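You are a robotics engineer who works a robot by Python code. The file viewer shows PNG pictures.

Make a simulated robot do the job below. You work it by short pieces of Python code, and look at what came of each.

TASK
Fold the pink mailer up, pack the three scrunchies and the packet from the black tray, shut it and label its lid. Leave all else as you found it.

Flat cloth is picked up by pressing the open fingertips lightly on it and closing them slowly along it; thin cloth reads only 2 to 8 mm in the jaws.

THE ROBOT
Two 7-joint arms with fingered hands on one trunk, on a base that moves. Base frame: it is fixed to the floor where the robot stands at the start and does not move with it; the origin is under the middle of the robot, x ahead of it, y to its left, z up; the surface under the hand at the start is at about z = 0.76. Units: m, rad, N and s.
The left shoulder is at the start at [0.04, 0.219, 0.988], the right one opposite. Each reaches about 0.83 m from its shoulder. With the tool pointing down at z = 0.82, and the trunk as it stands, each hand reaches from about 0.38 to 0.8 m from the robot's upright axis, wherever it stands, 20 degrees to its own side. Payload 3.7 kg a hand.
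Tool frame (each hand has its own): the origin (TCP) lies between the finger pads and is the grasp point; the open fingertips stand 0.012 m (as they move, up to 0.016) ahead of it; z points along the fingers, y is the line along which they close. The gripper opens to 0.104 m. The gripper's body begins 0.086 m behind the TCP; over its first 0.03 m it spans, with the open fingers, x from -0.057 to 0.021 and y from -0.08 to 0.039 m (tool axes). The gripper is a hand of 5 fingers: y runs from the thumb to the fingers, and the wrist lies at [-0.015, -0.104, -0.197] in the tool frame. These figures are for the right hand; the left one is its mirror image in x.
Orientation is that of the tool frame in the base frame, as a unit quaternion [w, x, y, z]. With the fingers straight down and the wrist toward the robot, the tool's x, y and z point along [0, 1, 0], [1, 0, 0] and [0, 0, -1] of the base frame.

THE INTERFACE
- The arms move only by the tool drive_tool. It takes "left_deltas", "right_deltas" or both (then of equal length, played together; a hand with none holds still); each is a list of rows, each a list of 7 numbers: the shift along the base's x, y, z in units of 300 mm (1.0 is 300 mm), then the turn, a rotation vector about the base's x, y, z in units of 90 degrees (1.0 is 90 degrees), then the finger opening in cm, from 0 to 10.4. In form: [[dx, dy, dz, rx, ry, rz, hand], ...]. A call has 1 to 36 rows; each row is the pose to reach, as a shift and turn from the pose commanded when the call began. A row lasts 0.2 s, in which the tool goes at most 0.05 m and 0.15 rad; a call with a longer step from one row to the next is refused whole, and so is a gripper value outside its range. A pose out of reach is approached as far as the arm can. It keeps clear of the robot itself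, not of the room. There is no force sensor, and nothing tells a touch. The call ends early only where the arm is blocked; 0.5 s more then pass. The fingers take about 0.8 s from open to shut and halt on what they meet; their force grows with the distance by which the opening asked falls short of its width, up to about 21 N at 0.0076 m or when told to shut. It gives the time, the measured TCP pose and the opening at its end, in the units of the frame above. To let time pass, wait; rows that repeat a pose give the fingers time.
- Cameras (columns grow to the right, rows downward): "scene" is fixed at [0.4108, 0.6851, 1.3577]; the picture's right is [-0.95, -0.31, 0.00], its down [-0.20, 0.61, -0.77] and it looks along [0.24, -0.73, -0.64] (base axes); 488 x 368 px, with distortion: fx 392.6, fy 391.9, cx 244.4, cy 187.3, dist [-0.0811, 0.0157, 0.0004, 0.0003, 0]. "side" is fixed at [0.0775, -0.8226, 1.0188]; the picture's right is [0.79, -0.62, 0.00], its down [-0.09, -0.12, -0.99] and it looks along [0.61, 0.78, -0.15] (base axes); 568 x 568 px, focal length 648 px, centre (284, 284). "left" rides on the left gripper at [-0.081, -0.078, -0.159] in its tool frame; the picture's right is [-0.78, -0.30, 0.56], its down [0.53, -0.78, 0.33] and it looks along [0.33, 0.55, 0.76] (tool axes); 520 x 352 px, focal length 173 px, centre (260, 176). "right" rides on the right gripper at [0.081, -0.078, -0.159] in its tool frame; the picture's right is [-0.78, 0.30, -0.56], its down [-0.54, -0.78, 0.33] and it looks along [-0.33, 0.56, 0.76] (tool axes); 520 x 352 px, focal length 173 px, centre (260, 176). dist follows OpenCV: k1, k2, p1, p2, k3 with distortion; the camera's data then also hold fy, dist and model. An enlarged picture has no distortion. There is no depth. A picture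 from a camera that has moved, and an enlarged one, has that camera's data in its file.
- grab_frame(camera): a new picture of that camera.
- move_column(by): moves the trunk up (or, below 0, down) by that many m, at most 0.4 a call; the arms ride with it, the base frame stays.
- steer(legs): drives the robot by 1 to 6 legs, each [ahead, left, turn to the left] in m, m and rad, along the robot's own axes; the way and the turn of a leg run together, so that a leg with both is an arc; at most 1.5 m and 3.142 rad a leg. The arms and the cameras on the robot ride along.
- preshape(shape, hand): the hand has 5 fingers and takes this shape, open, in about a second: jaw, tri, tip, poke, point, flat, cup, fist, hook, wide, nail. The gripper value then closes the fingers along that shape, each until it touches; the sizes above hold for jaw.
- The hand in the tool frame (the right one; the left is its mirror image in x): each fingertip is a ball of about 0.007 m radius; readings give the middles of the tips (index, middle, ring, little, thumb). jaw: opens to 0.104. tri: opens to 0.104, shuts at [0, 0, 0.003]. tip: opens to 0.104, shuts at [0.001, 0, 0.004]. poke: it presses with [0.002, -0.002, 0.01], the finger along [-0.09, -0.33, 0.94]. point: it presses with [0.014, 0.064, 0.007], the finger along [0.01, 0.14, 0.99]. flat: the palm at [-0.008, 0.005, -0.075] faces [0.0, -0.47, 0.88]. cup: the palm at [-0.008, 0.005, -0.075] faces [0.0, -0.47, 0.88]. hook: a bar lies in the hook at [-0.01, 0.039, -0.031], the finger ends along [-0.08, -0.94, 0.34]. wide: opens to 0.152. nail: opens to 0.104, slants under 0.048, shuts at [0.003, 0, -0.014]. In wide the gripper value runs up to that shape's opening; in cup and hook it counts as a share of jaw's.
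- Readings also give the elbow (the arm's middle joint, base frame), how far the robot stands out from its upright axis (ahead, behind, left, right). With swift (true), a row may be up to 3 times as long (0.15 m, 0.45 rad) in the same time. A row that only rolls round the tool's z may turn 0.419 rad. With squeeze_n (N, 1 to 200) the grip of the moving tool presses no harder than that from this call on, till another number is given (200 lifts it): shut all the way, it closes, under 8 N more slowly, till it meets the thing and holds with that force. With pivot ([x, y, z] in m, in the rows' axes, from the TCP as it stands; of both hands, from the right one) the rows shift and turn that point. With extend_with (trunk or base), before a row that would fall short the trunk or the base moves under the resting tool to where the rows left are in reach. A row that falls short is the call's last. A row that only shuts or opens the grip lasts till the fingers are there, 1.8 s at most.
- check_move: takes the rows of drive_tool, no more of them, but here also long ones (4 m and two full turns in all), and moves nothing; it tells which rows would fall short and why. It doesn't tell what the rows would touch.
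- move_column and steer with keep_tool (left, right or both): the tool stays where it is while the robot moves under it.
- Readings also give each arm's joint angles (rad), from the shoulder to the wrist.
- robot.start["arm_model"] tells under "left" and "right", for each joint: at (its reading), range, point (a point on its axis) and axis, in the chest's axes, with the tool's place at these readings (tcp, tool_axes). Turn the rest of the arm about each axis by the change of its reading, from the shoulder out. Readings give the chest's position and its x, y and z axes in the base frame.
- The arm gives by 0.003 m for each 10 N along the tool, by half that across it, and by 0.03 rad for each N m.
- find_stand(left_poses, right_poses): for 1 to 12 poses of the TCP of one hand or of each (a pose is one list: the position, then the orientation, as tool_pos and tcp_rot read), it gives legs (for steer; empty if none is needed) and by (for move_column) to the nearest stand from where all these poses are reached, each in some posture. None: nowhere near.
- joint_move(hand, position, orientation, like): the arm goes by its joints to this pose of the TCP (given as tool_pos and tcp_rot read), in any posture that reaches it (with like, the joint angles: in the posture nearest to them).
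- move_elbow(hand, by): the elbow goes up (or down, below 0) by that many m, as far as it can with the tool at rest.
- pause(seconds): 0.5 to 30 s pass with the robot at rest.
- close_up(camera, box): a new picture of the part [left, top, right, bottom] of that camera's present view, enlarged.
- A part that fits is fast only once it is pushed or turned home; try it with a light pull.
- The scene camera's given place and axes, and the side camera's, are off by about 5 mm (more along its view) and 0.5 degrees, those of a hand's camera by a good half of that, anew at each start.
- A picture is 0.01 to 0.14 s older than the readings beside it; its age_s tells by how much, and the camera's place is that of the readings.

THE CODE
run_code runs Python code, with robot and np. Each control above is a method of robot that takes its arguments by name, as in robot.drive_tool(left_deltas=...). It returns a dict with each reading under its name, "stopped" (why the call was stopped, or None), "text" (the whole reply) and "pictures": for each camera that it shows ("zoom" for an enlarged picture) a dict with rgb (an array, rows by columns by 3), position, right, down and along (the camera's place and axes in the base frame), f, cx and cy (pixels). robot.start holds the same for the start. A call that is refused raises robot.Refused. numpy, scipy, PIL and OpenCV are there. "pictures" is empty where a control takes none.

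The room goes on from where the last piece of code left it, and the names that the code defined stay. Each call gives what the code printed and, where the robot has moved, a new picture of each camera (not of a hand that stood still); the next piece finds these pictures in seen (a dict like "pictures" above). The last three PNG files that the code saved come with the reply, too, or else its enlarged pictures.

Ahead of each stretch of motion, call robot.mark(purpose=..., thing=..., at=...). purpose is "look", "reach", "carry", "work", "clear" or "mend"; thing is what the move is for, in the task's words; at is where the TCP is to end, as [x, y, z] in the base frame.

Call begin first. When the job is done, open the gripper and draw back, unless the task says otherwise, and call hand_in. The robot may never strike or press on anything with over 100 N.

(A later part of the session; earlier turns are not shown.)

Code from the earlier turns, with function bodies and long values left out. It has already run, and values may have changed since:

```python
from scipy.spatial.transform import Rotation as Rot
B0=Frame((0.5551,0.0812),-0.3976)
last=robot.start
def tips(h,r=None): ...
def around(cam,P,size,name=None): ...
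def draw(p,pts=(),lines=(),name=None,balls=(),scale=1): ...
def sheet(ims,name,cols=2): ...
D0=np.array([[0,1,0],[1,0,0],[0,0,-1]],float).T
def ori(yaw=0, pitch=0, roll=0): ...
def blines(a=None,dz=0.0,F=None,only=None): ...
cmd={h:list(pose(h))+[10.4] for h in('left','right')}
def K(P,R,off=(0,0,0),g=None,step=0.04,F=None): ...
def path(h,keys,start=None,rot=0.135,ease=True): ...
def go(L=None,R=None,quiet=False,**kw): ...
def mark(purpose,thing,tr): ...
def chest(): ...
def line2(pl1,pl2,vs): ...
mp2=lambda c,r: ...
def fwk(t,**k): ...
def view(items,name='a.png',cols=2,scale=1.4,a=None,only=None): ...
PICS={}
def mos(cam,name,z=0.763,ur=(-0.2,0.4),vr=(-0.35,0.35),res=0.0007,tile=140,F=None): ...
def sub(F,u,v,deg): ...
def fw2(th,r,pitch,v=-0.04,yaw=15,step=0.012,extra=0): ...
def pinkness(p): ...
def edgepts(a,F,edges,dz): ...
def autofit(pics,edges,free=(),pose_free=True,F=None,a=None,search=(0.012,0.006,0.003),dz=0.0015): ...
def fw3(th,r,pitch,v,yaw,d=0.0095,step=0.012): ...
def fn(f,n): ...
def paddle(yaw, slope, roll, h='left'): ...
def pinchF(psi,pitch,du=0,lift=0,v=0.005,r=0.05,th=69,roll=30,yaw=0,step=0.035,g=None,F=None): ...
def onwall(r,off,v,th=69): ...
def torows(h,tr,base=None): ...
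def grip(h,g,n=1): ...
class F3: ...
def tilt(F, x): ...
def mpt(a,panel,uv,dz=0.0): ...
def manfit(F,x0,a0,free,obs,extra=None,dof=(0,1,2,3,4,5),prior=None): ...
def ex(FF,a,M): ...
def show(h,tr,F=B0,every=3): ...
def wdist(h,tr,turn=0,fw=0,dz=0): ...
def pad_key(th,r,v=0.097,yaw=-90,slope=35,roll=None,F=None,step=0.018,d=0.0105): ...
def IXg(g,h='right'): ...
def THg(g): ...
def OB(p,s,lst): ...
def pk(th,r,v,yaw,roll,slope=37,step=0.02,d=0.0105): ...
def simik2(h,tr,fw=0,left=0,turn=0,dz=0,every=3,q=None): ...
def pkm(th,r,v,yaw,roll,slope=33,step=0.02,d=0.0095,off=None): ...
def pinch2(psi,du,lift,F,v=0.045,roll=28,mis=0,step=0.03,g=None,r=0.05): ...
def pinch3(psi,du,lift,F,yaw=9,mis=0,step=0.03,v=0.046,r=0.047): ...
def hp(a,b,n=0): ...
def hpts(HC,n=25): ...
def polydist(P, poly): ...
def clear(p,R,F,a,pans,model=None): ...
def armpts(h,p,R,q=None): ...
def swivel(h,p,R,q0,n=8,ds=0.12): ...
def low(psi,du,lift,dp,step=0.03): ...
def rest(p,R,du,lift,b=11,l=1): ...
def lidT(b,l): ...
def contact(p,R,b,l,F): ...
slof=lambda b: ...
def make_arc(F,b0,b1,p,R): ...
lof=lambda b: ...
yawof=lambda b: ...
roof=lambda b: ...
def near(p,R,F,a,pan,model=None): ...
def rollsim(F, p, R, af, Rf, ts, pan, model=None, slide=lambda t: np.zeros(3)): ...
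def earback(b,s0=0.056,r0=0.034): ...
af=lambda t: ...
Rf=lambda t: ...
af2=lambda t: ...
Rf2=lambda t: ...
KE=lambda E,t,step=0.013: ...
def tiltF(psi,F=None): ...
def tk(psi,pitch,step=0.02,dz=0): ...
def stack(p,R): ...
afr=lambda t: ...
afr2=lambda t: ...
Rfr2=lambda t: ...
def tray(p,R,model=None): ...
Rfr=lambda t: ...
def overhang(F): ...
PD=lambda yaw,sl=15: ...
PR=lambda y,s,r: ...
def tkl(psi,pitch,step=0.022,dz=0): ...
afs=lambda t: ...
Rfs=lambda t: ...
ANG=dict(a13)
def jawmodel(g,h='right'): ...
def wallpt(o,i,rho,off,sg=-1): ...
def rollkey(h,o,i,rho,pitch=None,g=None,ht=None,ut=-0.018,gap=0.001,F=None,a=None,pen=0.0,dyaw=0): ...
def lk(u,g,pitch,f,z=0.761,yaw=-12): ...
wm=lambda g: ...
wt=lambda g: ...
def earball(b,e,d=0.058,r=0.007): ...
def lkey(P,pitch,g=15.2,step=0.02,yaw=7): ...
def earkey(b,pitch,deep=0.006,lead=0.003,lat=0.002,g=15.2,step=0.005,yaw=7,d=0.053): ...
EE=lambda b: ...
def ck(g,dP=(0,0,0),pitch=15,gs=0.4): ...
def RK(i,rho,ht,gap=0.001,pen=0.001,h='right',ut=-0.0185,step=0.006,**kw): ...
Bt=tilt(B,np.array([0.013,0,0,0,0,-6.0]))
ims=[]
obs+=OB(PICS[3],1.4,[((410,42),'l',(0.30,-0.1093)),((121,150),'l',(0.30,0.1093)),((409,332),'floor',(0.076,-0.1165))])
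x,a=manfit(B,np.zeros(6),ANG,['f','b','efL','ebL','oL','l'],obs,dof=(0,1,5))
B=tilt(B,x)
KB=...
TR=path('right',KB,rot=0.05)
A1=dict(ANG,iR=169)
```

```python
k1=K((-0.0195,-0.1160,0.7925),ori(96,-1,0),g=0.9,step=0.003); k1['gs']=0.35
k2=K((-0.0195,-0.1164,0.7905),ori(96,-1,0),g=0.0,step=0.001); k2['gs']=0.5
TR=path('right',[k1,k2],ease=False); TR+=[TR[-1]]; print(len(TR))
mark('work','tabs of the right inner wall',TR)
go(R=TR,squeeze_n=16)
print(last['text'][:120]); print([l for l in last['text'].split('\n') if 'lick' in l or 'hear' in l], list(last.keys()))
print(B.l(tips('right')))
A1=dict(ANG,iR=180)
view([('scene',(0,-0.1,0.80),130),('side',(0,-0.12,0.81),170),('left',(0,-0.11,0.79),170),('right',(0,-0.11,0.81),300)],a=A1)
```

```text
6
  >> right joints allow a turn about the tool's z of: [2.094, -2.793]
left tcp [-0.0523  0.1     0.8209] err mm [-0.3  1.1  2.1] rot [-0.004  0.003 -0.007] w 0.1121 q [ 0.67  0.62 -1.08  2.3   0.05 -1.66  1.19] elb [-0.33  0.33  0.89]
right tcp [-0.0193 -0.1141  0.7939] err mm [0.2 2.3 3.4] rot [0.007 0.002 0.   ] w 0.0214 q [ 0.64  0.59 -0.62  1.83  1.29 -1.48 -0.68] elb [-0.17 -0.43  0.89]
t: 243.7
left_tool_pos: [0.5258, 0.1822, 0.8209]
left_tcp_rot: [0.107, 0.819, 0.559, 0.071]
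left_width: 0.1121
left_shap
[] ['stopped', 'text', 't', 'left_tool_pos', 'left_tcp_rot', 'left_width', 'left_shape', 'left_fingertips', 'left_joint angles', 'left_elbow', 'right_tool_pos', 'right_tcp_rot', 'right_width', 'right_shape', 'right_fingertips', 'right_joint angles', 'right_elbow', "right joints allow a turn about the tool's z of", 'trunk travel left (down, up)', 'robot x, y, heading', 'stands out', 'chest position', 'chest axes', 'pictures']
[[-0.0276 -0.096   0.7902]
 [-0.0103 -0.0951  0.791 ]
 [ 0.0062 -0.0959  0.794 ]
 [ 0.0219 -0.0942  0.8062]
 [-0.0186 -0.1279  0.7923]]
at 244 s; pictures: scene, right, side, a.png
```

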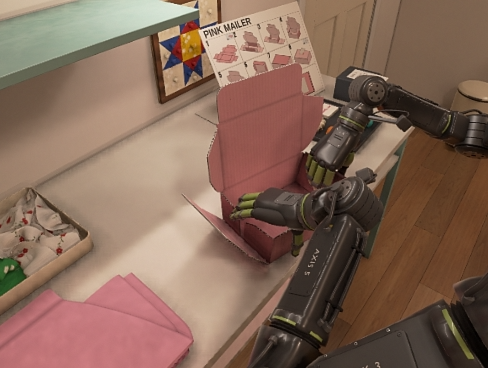

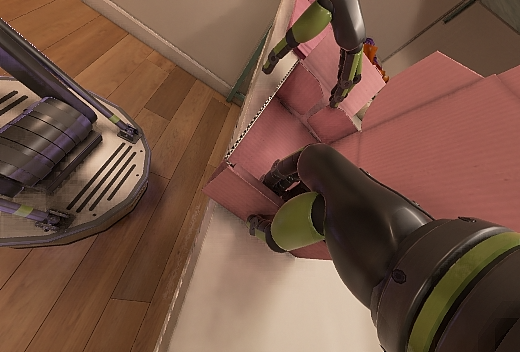

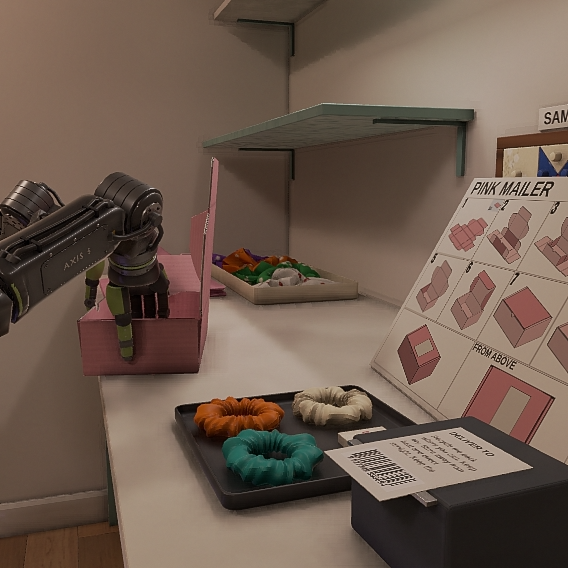

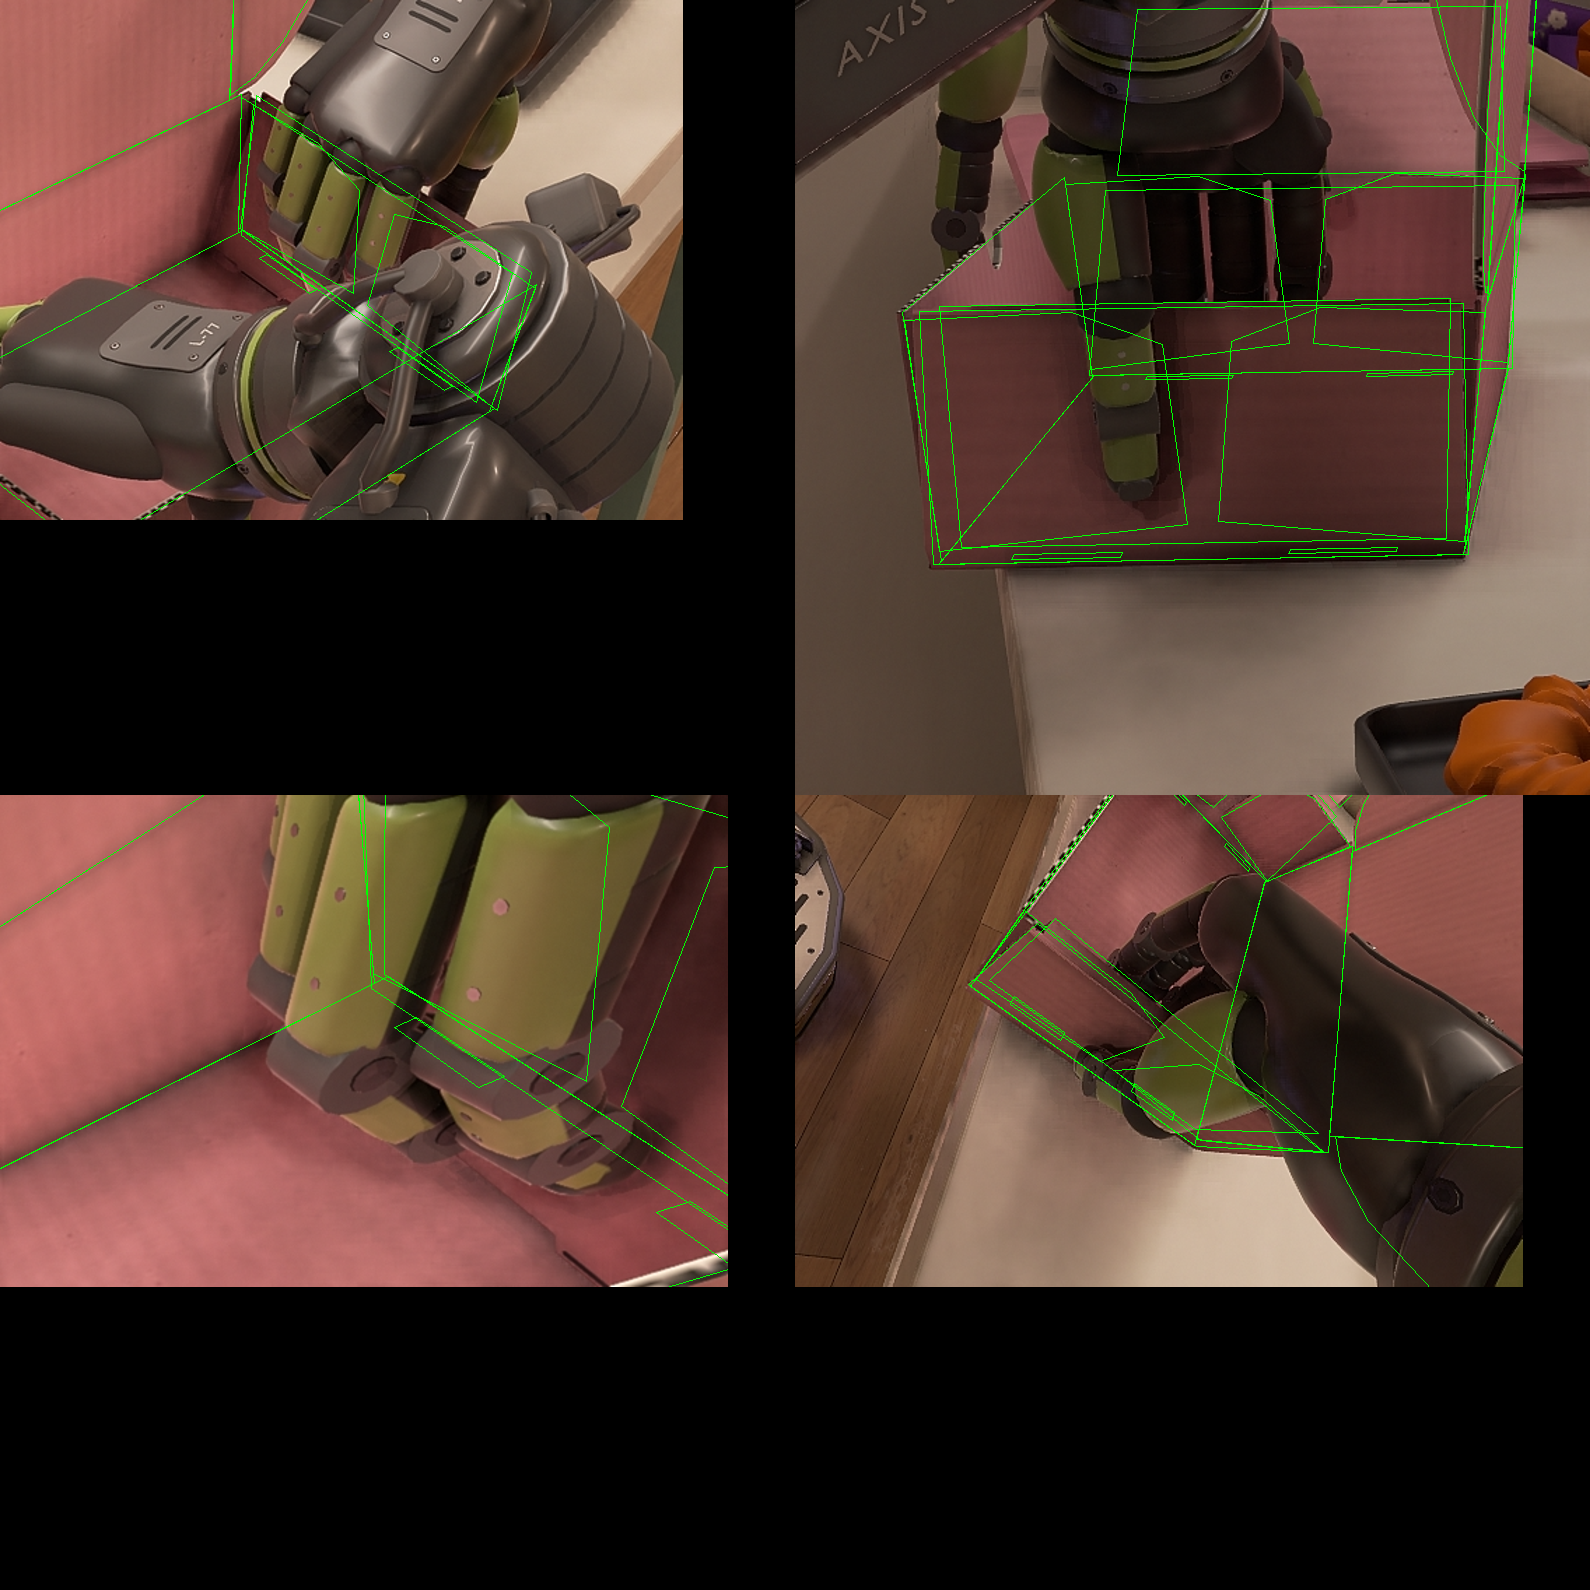

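```python
A1=dict(ANG,iR=168,oR=88)
ims=[]
for cam,P,s in [('scene',(0.05,-0.105,0.795),62),('left',(-0.02,-0.10,0.77),88),('right',(-0.07,-0.115,0.83),88),('side',(0.07,-0.115,0.83),95)]:
    p=around(cam,B.w(P),s); PICS[len(ims)//2]=p
    ims.append(draw(p,scale=1.4)); ims.append(draw(p,lines=blines(A1,only=['floor','oR','iR','slotR1','slotR-1']),scale=1.4))
sheet(ims[:4],'a.png',2); sheet(ims[4:],'b.png',2)
```

```text
at 244 s; pictures: a.png, b.png
```

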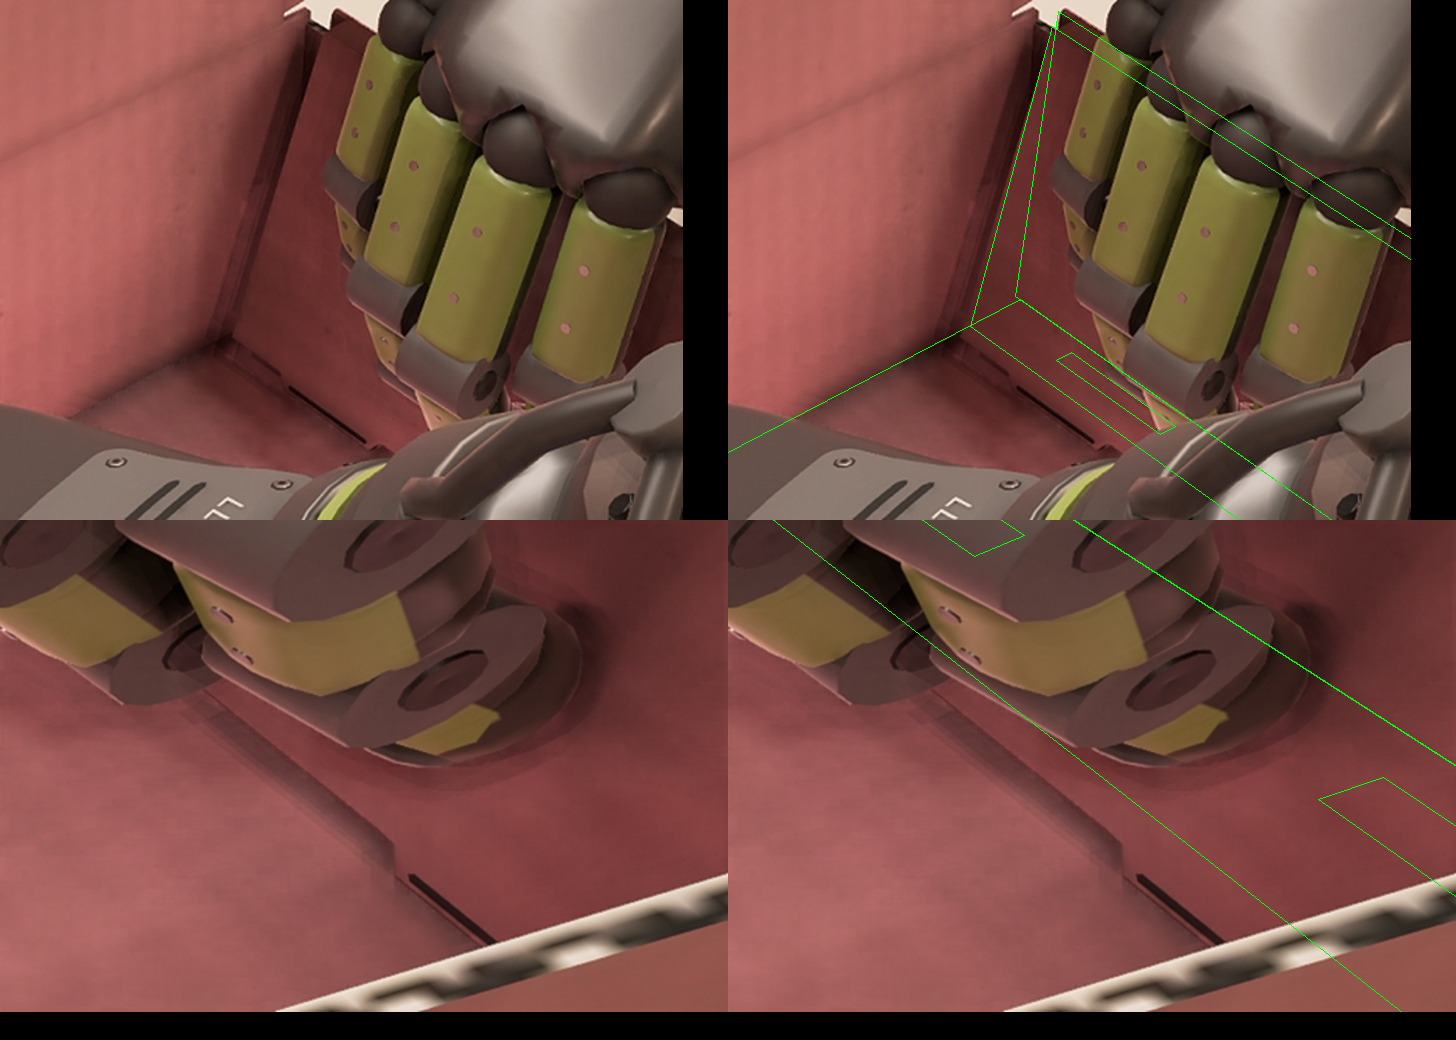

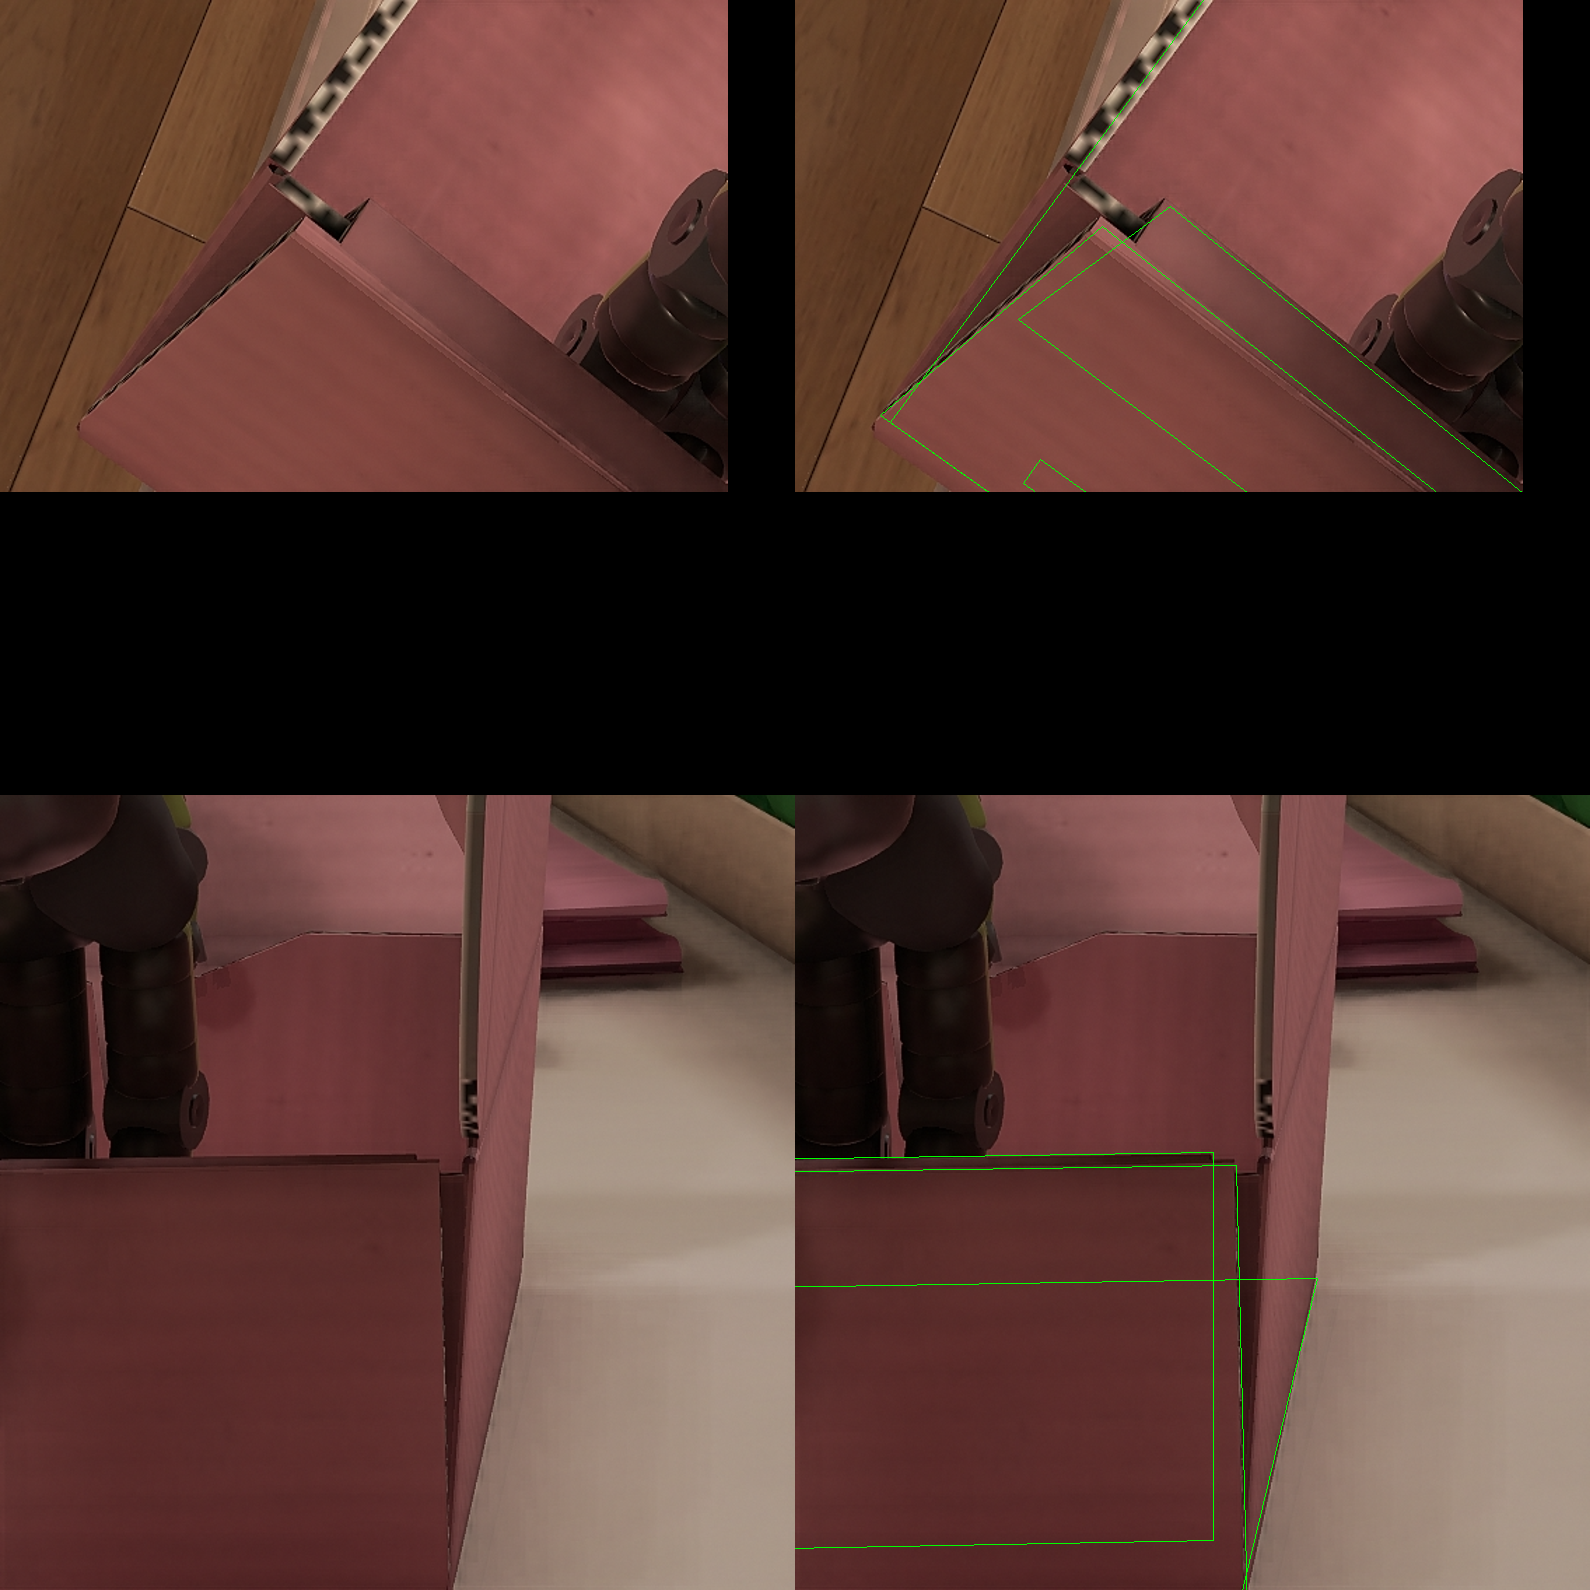

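```python
k1=K((-0.0195,-0.1160,0.7955),ori(96,0,0),g=0.0,step=0.002)
TR=path('right',[k1],ease=False); TR+=[TR[-1]]*3; print(len(TR))
mark('work','tabs of the right inner wall',TR)
go(R=TR,squeeze_n=200)
print([l for l in last['text'].split('\n') if 'lick' in l or 'hear' in l])
print(B.l(tips('right')))
A1=dict(ANG,iR=180)
view([('scene',(0.03,-0.105,0.795),90),('side',(0,-0.12,0.81),170),('left',(-0.0,-0.105,0.78),120),('right',(-0.05,-0.11,0.82),150)],a=A1,only=['floor','oR','iR','slotR1','slotR-1'])
```

```text
6
  >> right joints allow a turn about the tool's z of: [2.094, -2.793]
left tcp [-0.0523  0.0997  0.821 ] err mm [-0.2  0.7  2.2] rot [-0.004  0.003 -0.007] w 0.1121 q [ 0.67  0.62 -1.08  2.3   0.05 -1.66  1.19] elb [-0.33  0.33  0.89]
right tcp [-0.02   -0.1161  0.7953] err mm [-0.5 -0.1 -0.2] rot [0.004 0.001 0.   ] w 0.0096 q [ 0.63  0.59 -0.61  1.84  1.31 -1.48 -0.69] elb [-0.17 -0.43  0.89]
[]
[[-0.0256 -0.1043  0.792 ]
 [-0.0104 -0.104   0.7922]
 [ 0.0059 -0.1035  0.7953]
 [ 0.0222 -0.1023  0.8075]
 [-0.0185 -0.1229  0.7935]]
at 246 s; pictures: scene, right, side, a.png
```

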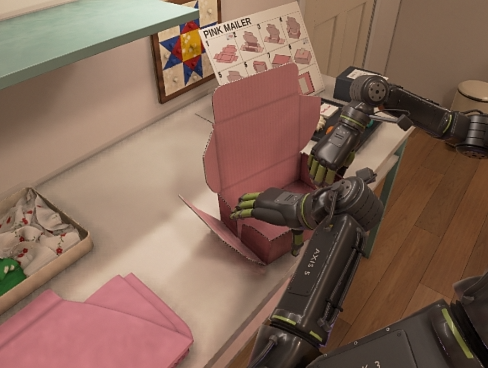

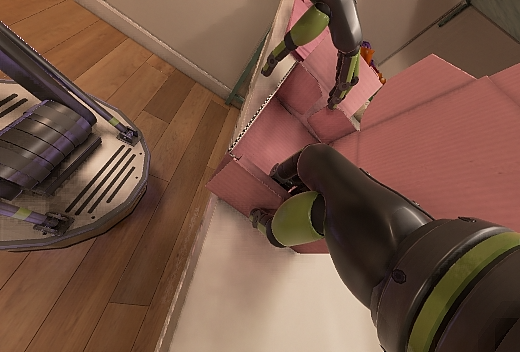

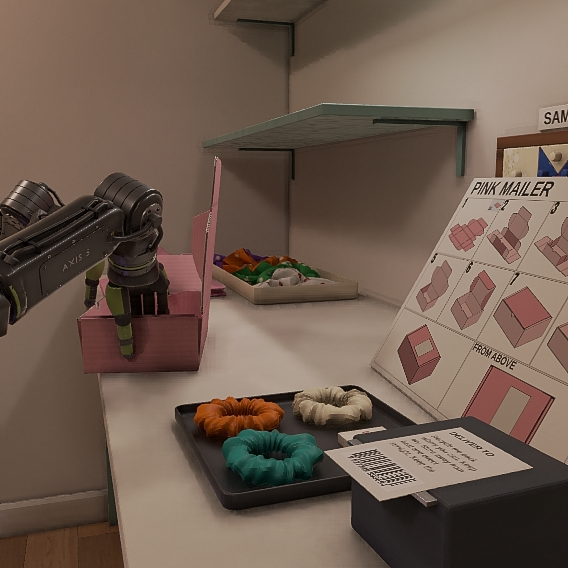

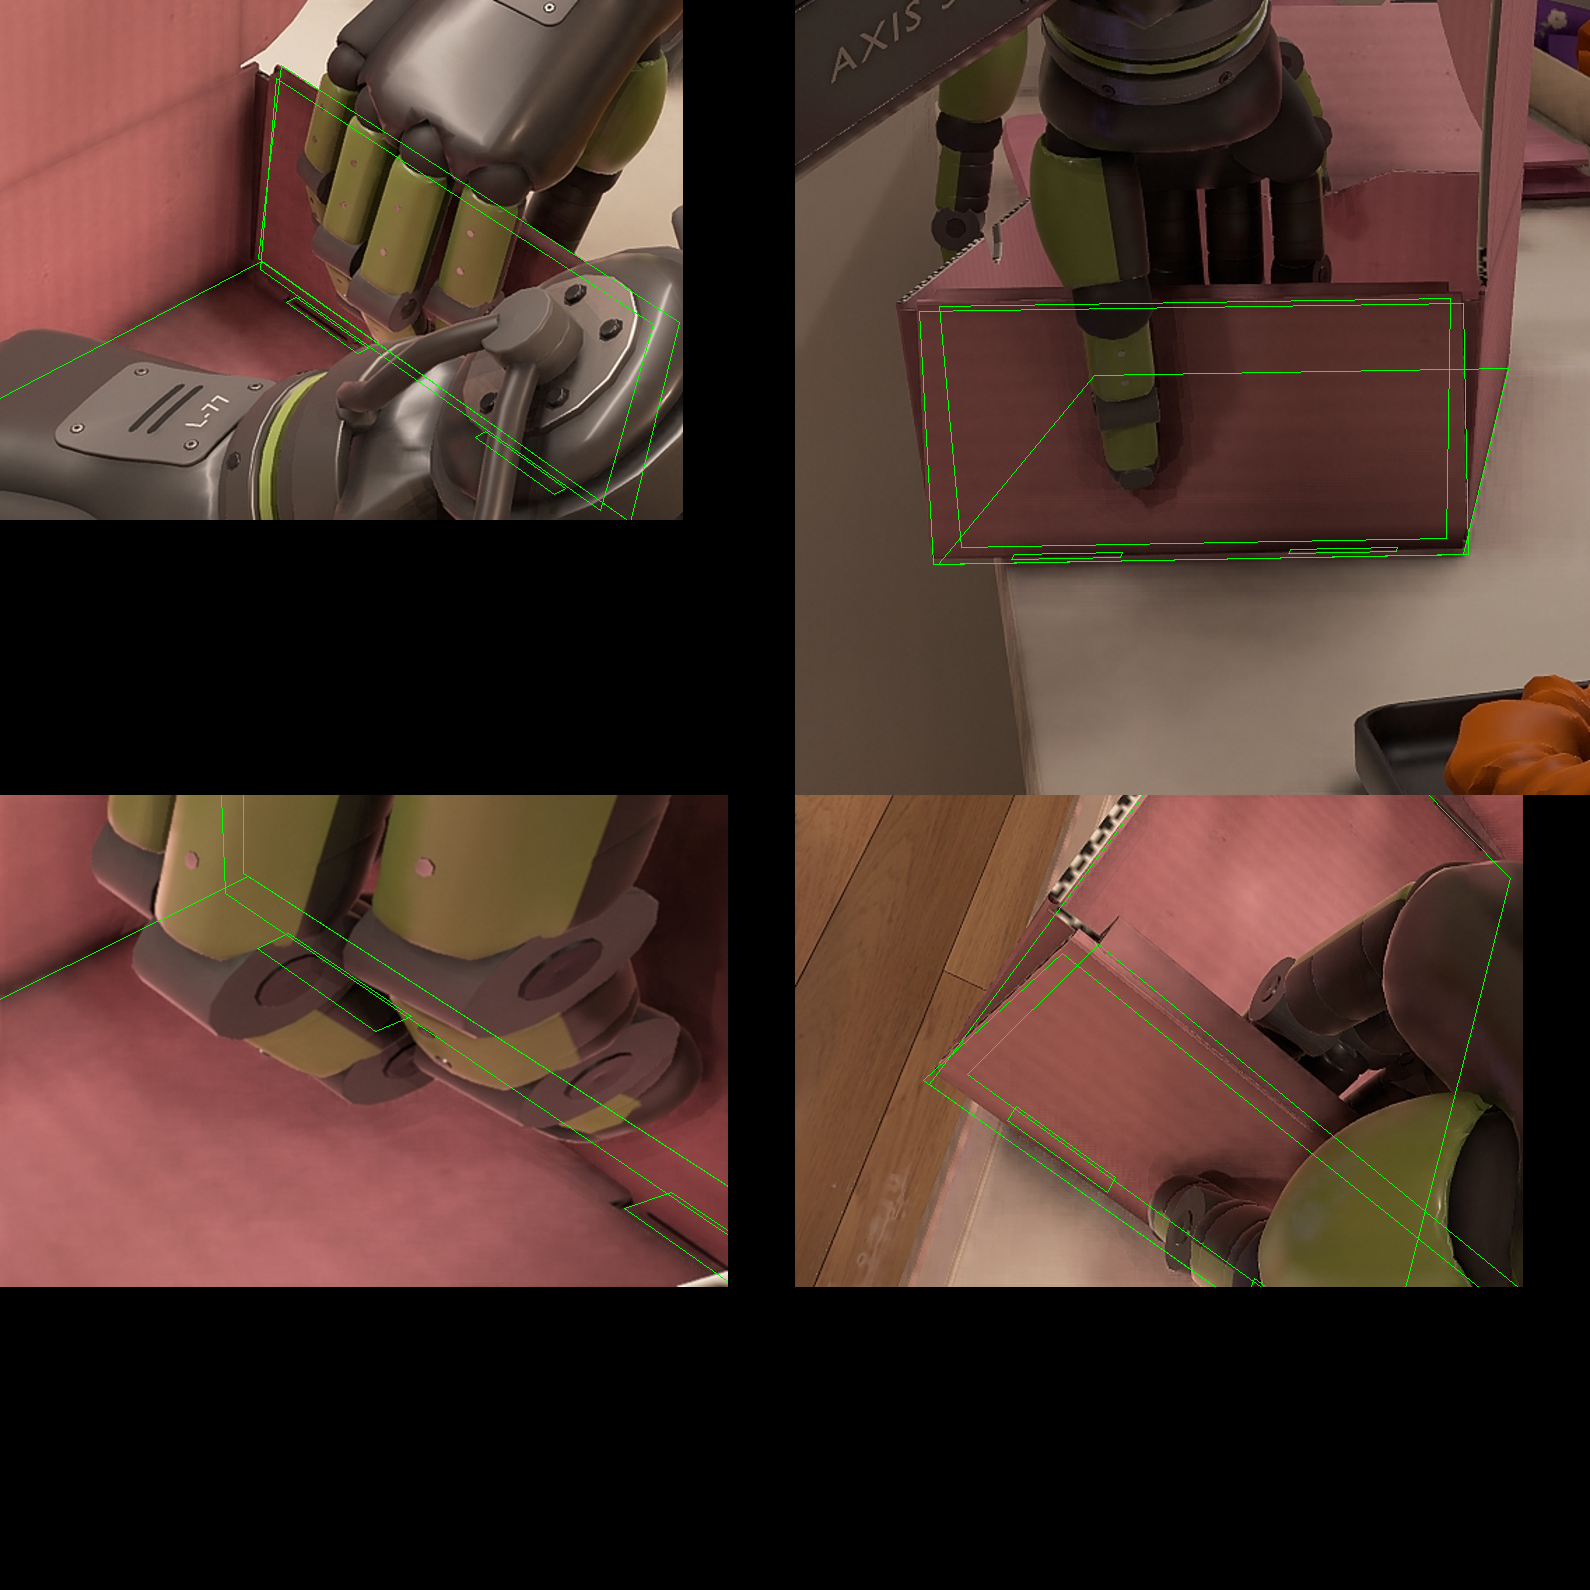

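```python
print(last['text'][-700:])
ims=[]
for cam,P,s in [('scene',(0.04,-0.113,0.775),62),('left',(-0.025,-0.11,0.765),88),('right',(-0.07,-0.115,0.83),88),('side',(0.07,-0.115,0.83),95)]:
    p=around(cam,B.w(P),s); PICS[len(ims)]=p
    ims.append(draw(p,scale=1.4))
sheet(ims,'a.png',2)
```

```text
_pos: [0.4309, -0.0147, 0.7953]
right_tcp_rot: [0.0, 0.244, 0.97, 0.002]
right_width: 0.0096
right_shape: jaw
right_fingertips: [[0.0044, 0.0123, 0.0034], [-0.0108, 0.011, 0.0031], [-0.027, 0.0099, 0.0], [-0.0434, 0.0094, -0.0122], [-0.0007, -0.0069, 0.0018]]
right_joint angles: [0.628, 0.593, -0.613, 1.836, 1.307, -1.475, -0.686]
right_elbow: [0.1299, -0.1868, 0.8921]
right joints allow a turn about the tool's z of: [2.094, -2.793]
trunk travel left (down, up): [-0.336, 0.136]
robot x, y, heading: [0.0832, 0.2481, -0.387]
stands out: [0.508, 0.381, 0.461, 0.465]
chest position: [0.0848, 0.251, 1.0977]
chest axes: [[0.9228, -0.3853, -0.0014], [0.3853, 0.9228, 0.0001], [0.0012, -0.0006, 1.0]]
at 246 s; pictures: a.png
```

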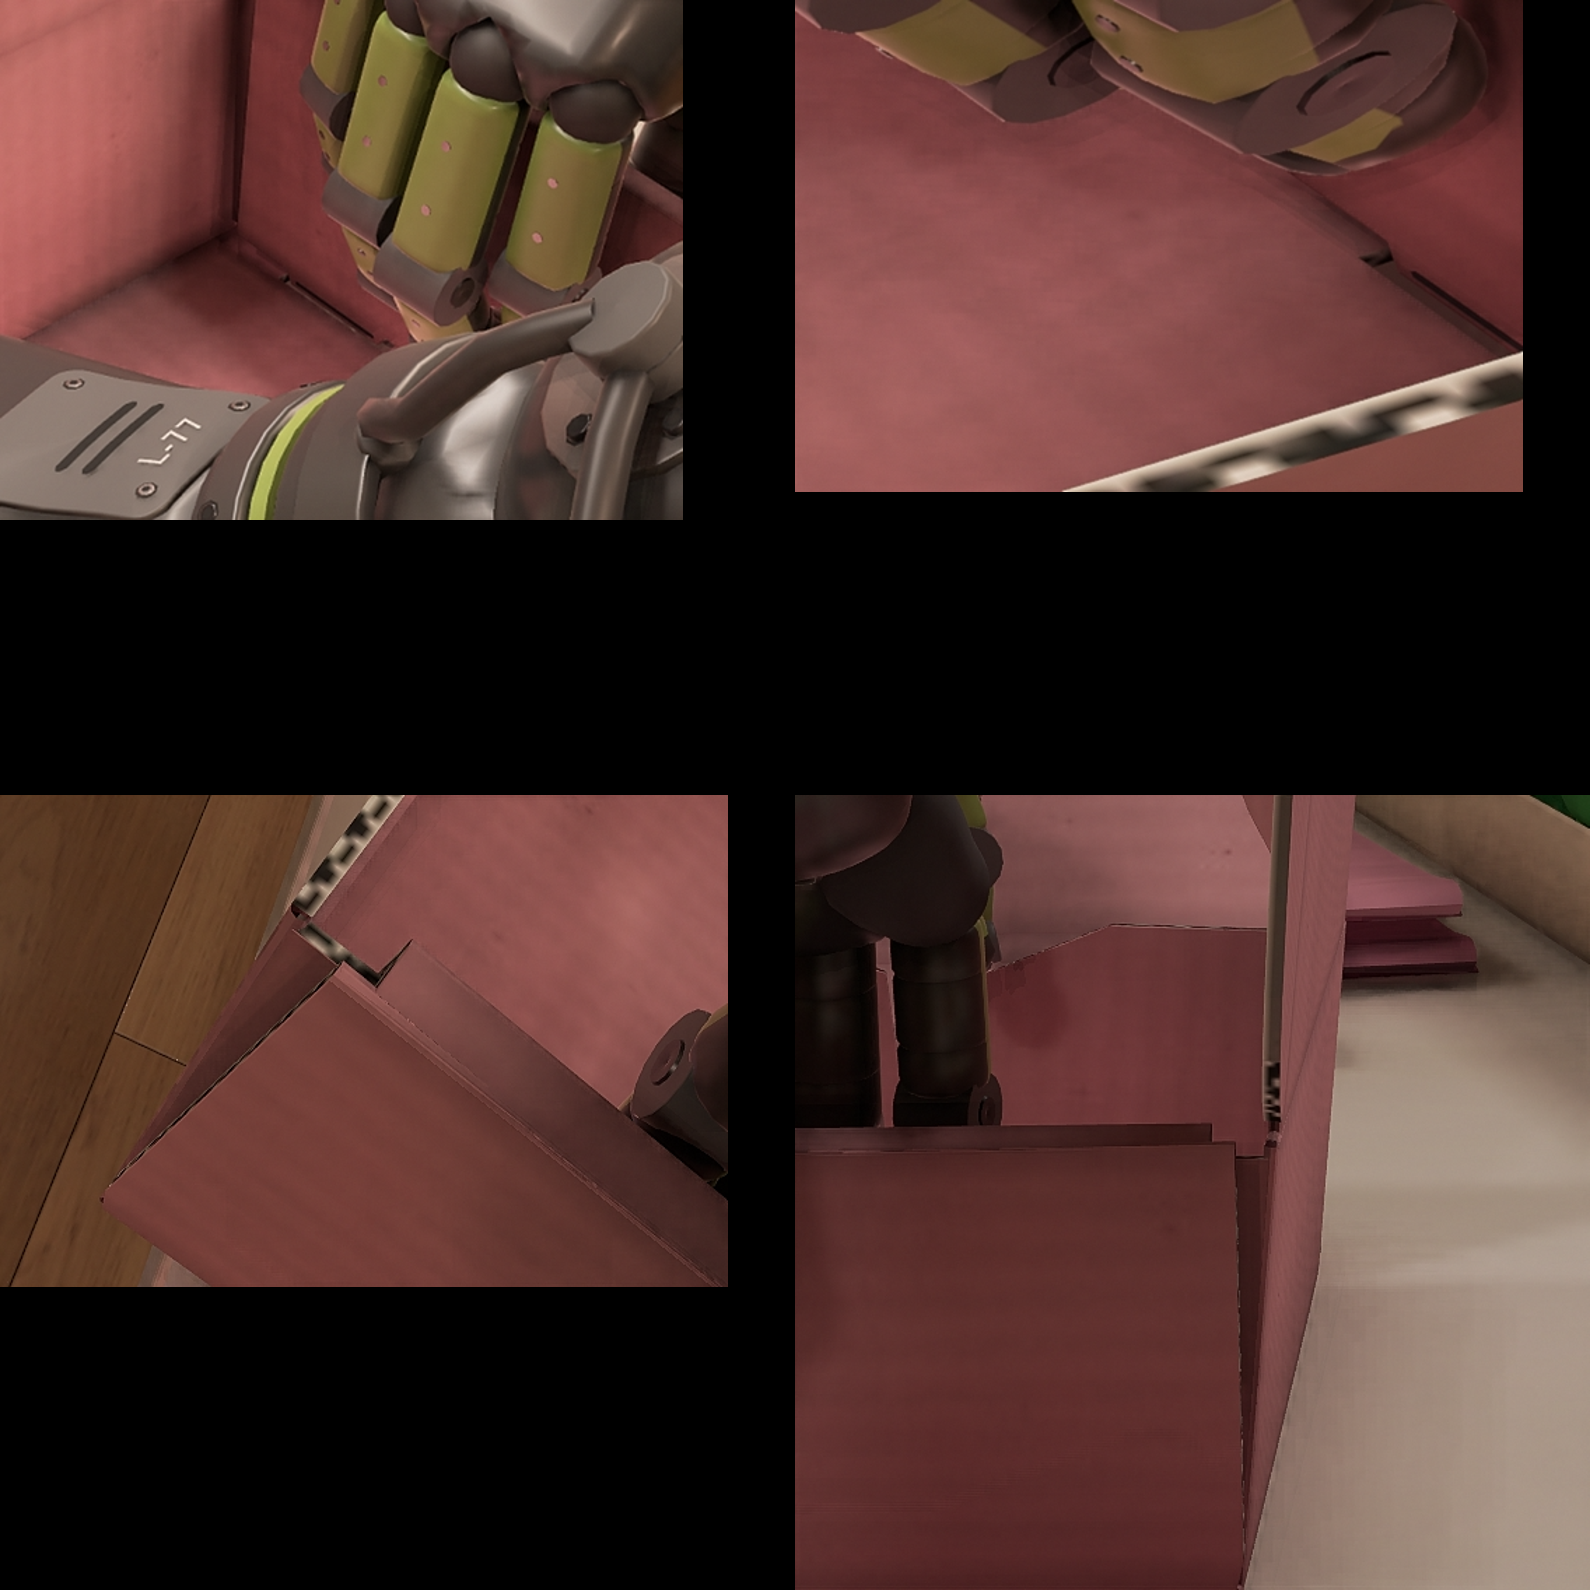

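```python
k1=K((-0.0195,-0.1150,0.7870),ori(96,-3,0),g=0.0,step=0.002)
TR=path('right',[k1],ease=False); TR+=[TR[-1]]*1; print(len(TR))
mark('work','tabs of the right inner wall',TR)
go(R=TR,squeeze_n=14)
def news():
    print([l for l in last['text'].split('\n') if not l.startswith(('t:','left','right','trunk','robot x','stands out','chest'))])
news()
print(B.l(tips('right')))
ims=[]
for cam,P,s in [('scene',(0.04,-0.113,0.775),62),('left',(-0.025,-0.11,0.765),88),('right',(-0.07,-0.115,0.83),88),('side',(0.07,-0.115,0.83),95)]:
    p=around(cam,B.w(P),s); PICS[len(ims)]=p
    ims.append(draw(p,scale=1.4))
sheet(ims,'a.png',2)
```

```text
6
  >> right joints allow a turn about the tool's z of: [2.094, -2.793]
left tcp [-0.0527  0.099   0.8197] err mm [-0.7  0.1  0.9] rot [-0.004  0.003 -0.007] w 0.1121 q [ 0.67  0.62 -1.08  2.3   0.05 -1.66  1.19] elb [-0.33  0.33  0.89]
right tcp [-0.0192 -0.1153  0.7919] err mm [ 0.3 -0.3  4.9] rot [ 0.004 -0.002 -0.   ] w 0.01 q [ 0.65  0.58 -0.65  1.83  1.26 -1.5  -0.66] elb [-0.17 -0.42  0.89]
[]
[[-0.0264 -0.1052  0.7884]
 [-0.0092 -0.1045  0.7897]
 [ 0.0071 -0.1038  0.7912]
 [ 0.0229 -0.1008  0.8037]
 [-0.0186 -0.1234  0.7898]]
at 247 s; pictures: scene, right, side, a.png
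```

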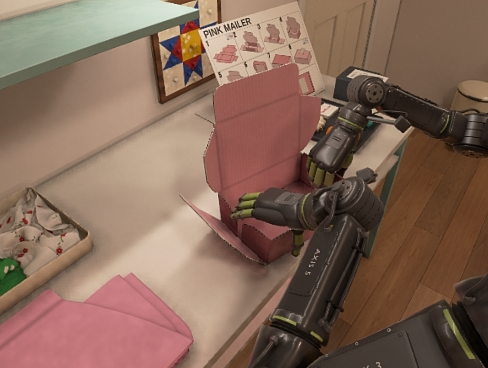

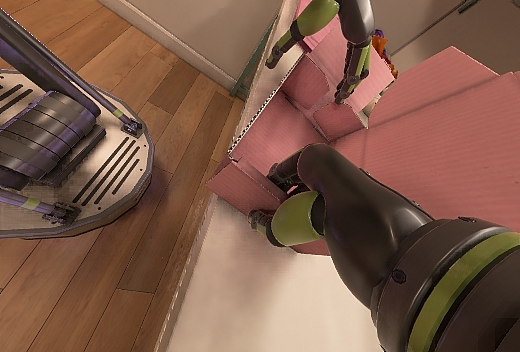

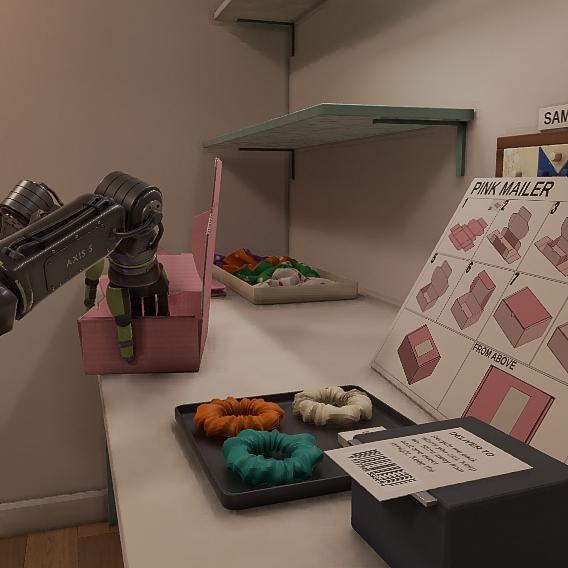

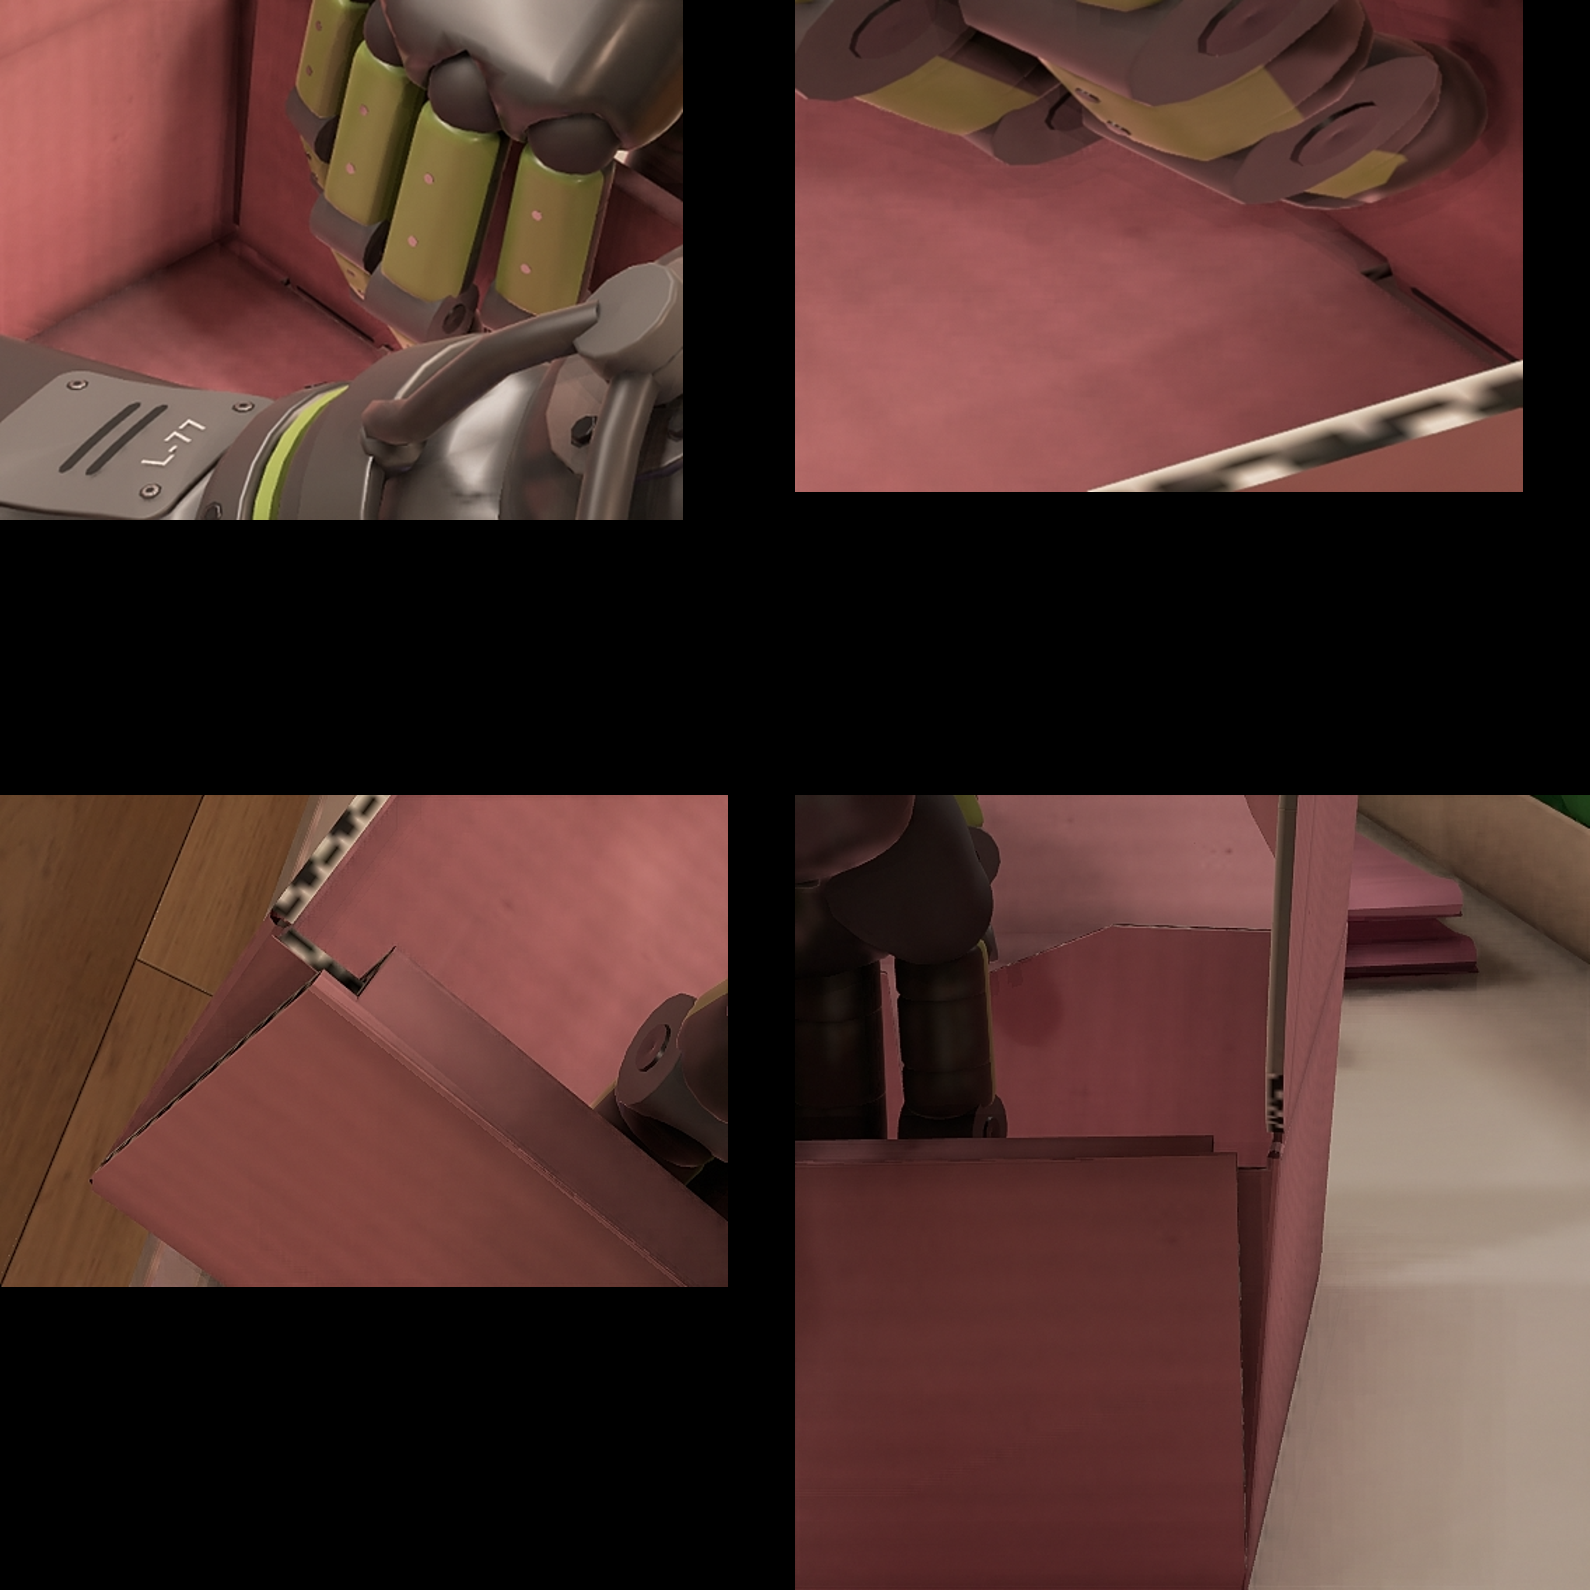

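```python
k1=K((-0.0195,-0.1145,0.7860),ori(96,-14,0),g=0.0,step=0.002)
TR=path('right',[k1],rot=0.04,ease=False); TR+=[TR[-1]]*1; print(len(TR))
print(clear(k1['p']+[0,0,0.005],k1['R'],B,dict(ANG,iR=180),['oR','iR','l'],jawmodel(0.96)))
mark('work','tabs of the right inner wall',TR)
go(R=TR,squeeze_n=200)
news()
print(B.l(tips('right')))
ims=[]
for cam,P,s in [('scene',(0.04,-0.113,0.775),62),('left',(-0.025,-0.11,0.765),88),('right',(-0.07,-0.115,0.83),88),('side',(0.07,-0.115,0.83),95)]:
    p=around(cam,B.w(P),s); PICS[len(ims)]=p
    ims.append(draw(p,scale=1.4))
sheet(ims,'a.png',2)
```

```text
6
{'oR': (-1.5, 'th'), 'iR': (0.0, 'ix'), 'l': (52.2, 'palm'), 'table': (17.1, 'mid')}
  >> right joints allow a turn about the tool's z of: [2.094, -2.793]
left tcp [-0.0526  0.0992  0.8197] err mm [-0.5  0.2  0.9] rot [-0.004  0.003 -0.007] w 0.1121 q [ 0.67  0.62 -1.08  2.3   0.05 -1.66  1.19] elb [-0.33  0.33  0.89]
right tcp [-0.0182 -0.1129  0.7906] err mm [1.3 1.6 4.6] rot [ 0.009 -0.005 -0.003] w 0.008 q [ 0.76  0.52 -0.76  1.82  1.15 -1.63 -0.55] elb [-0.14 -0.4   0.9 ]
[]
[[-0.0258 -0.1047  0.7851]
 [-0.0082 -0.1034  0.7867]
 [ 0.0082 -0.1023  0.7901]
 [ 0.0237 -0.097   0.8001]
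 [-0.0173 -0.1227  0.791 ]]
at 249 s; pictures: scene, right, side, a.png
```

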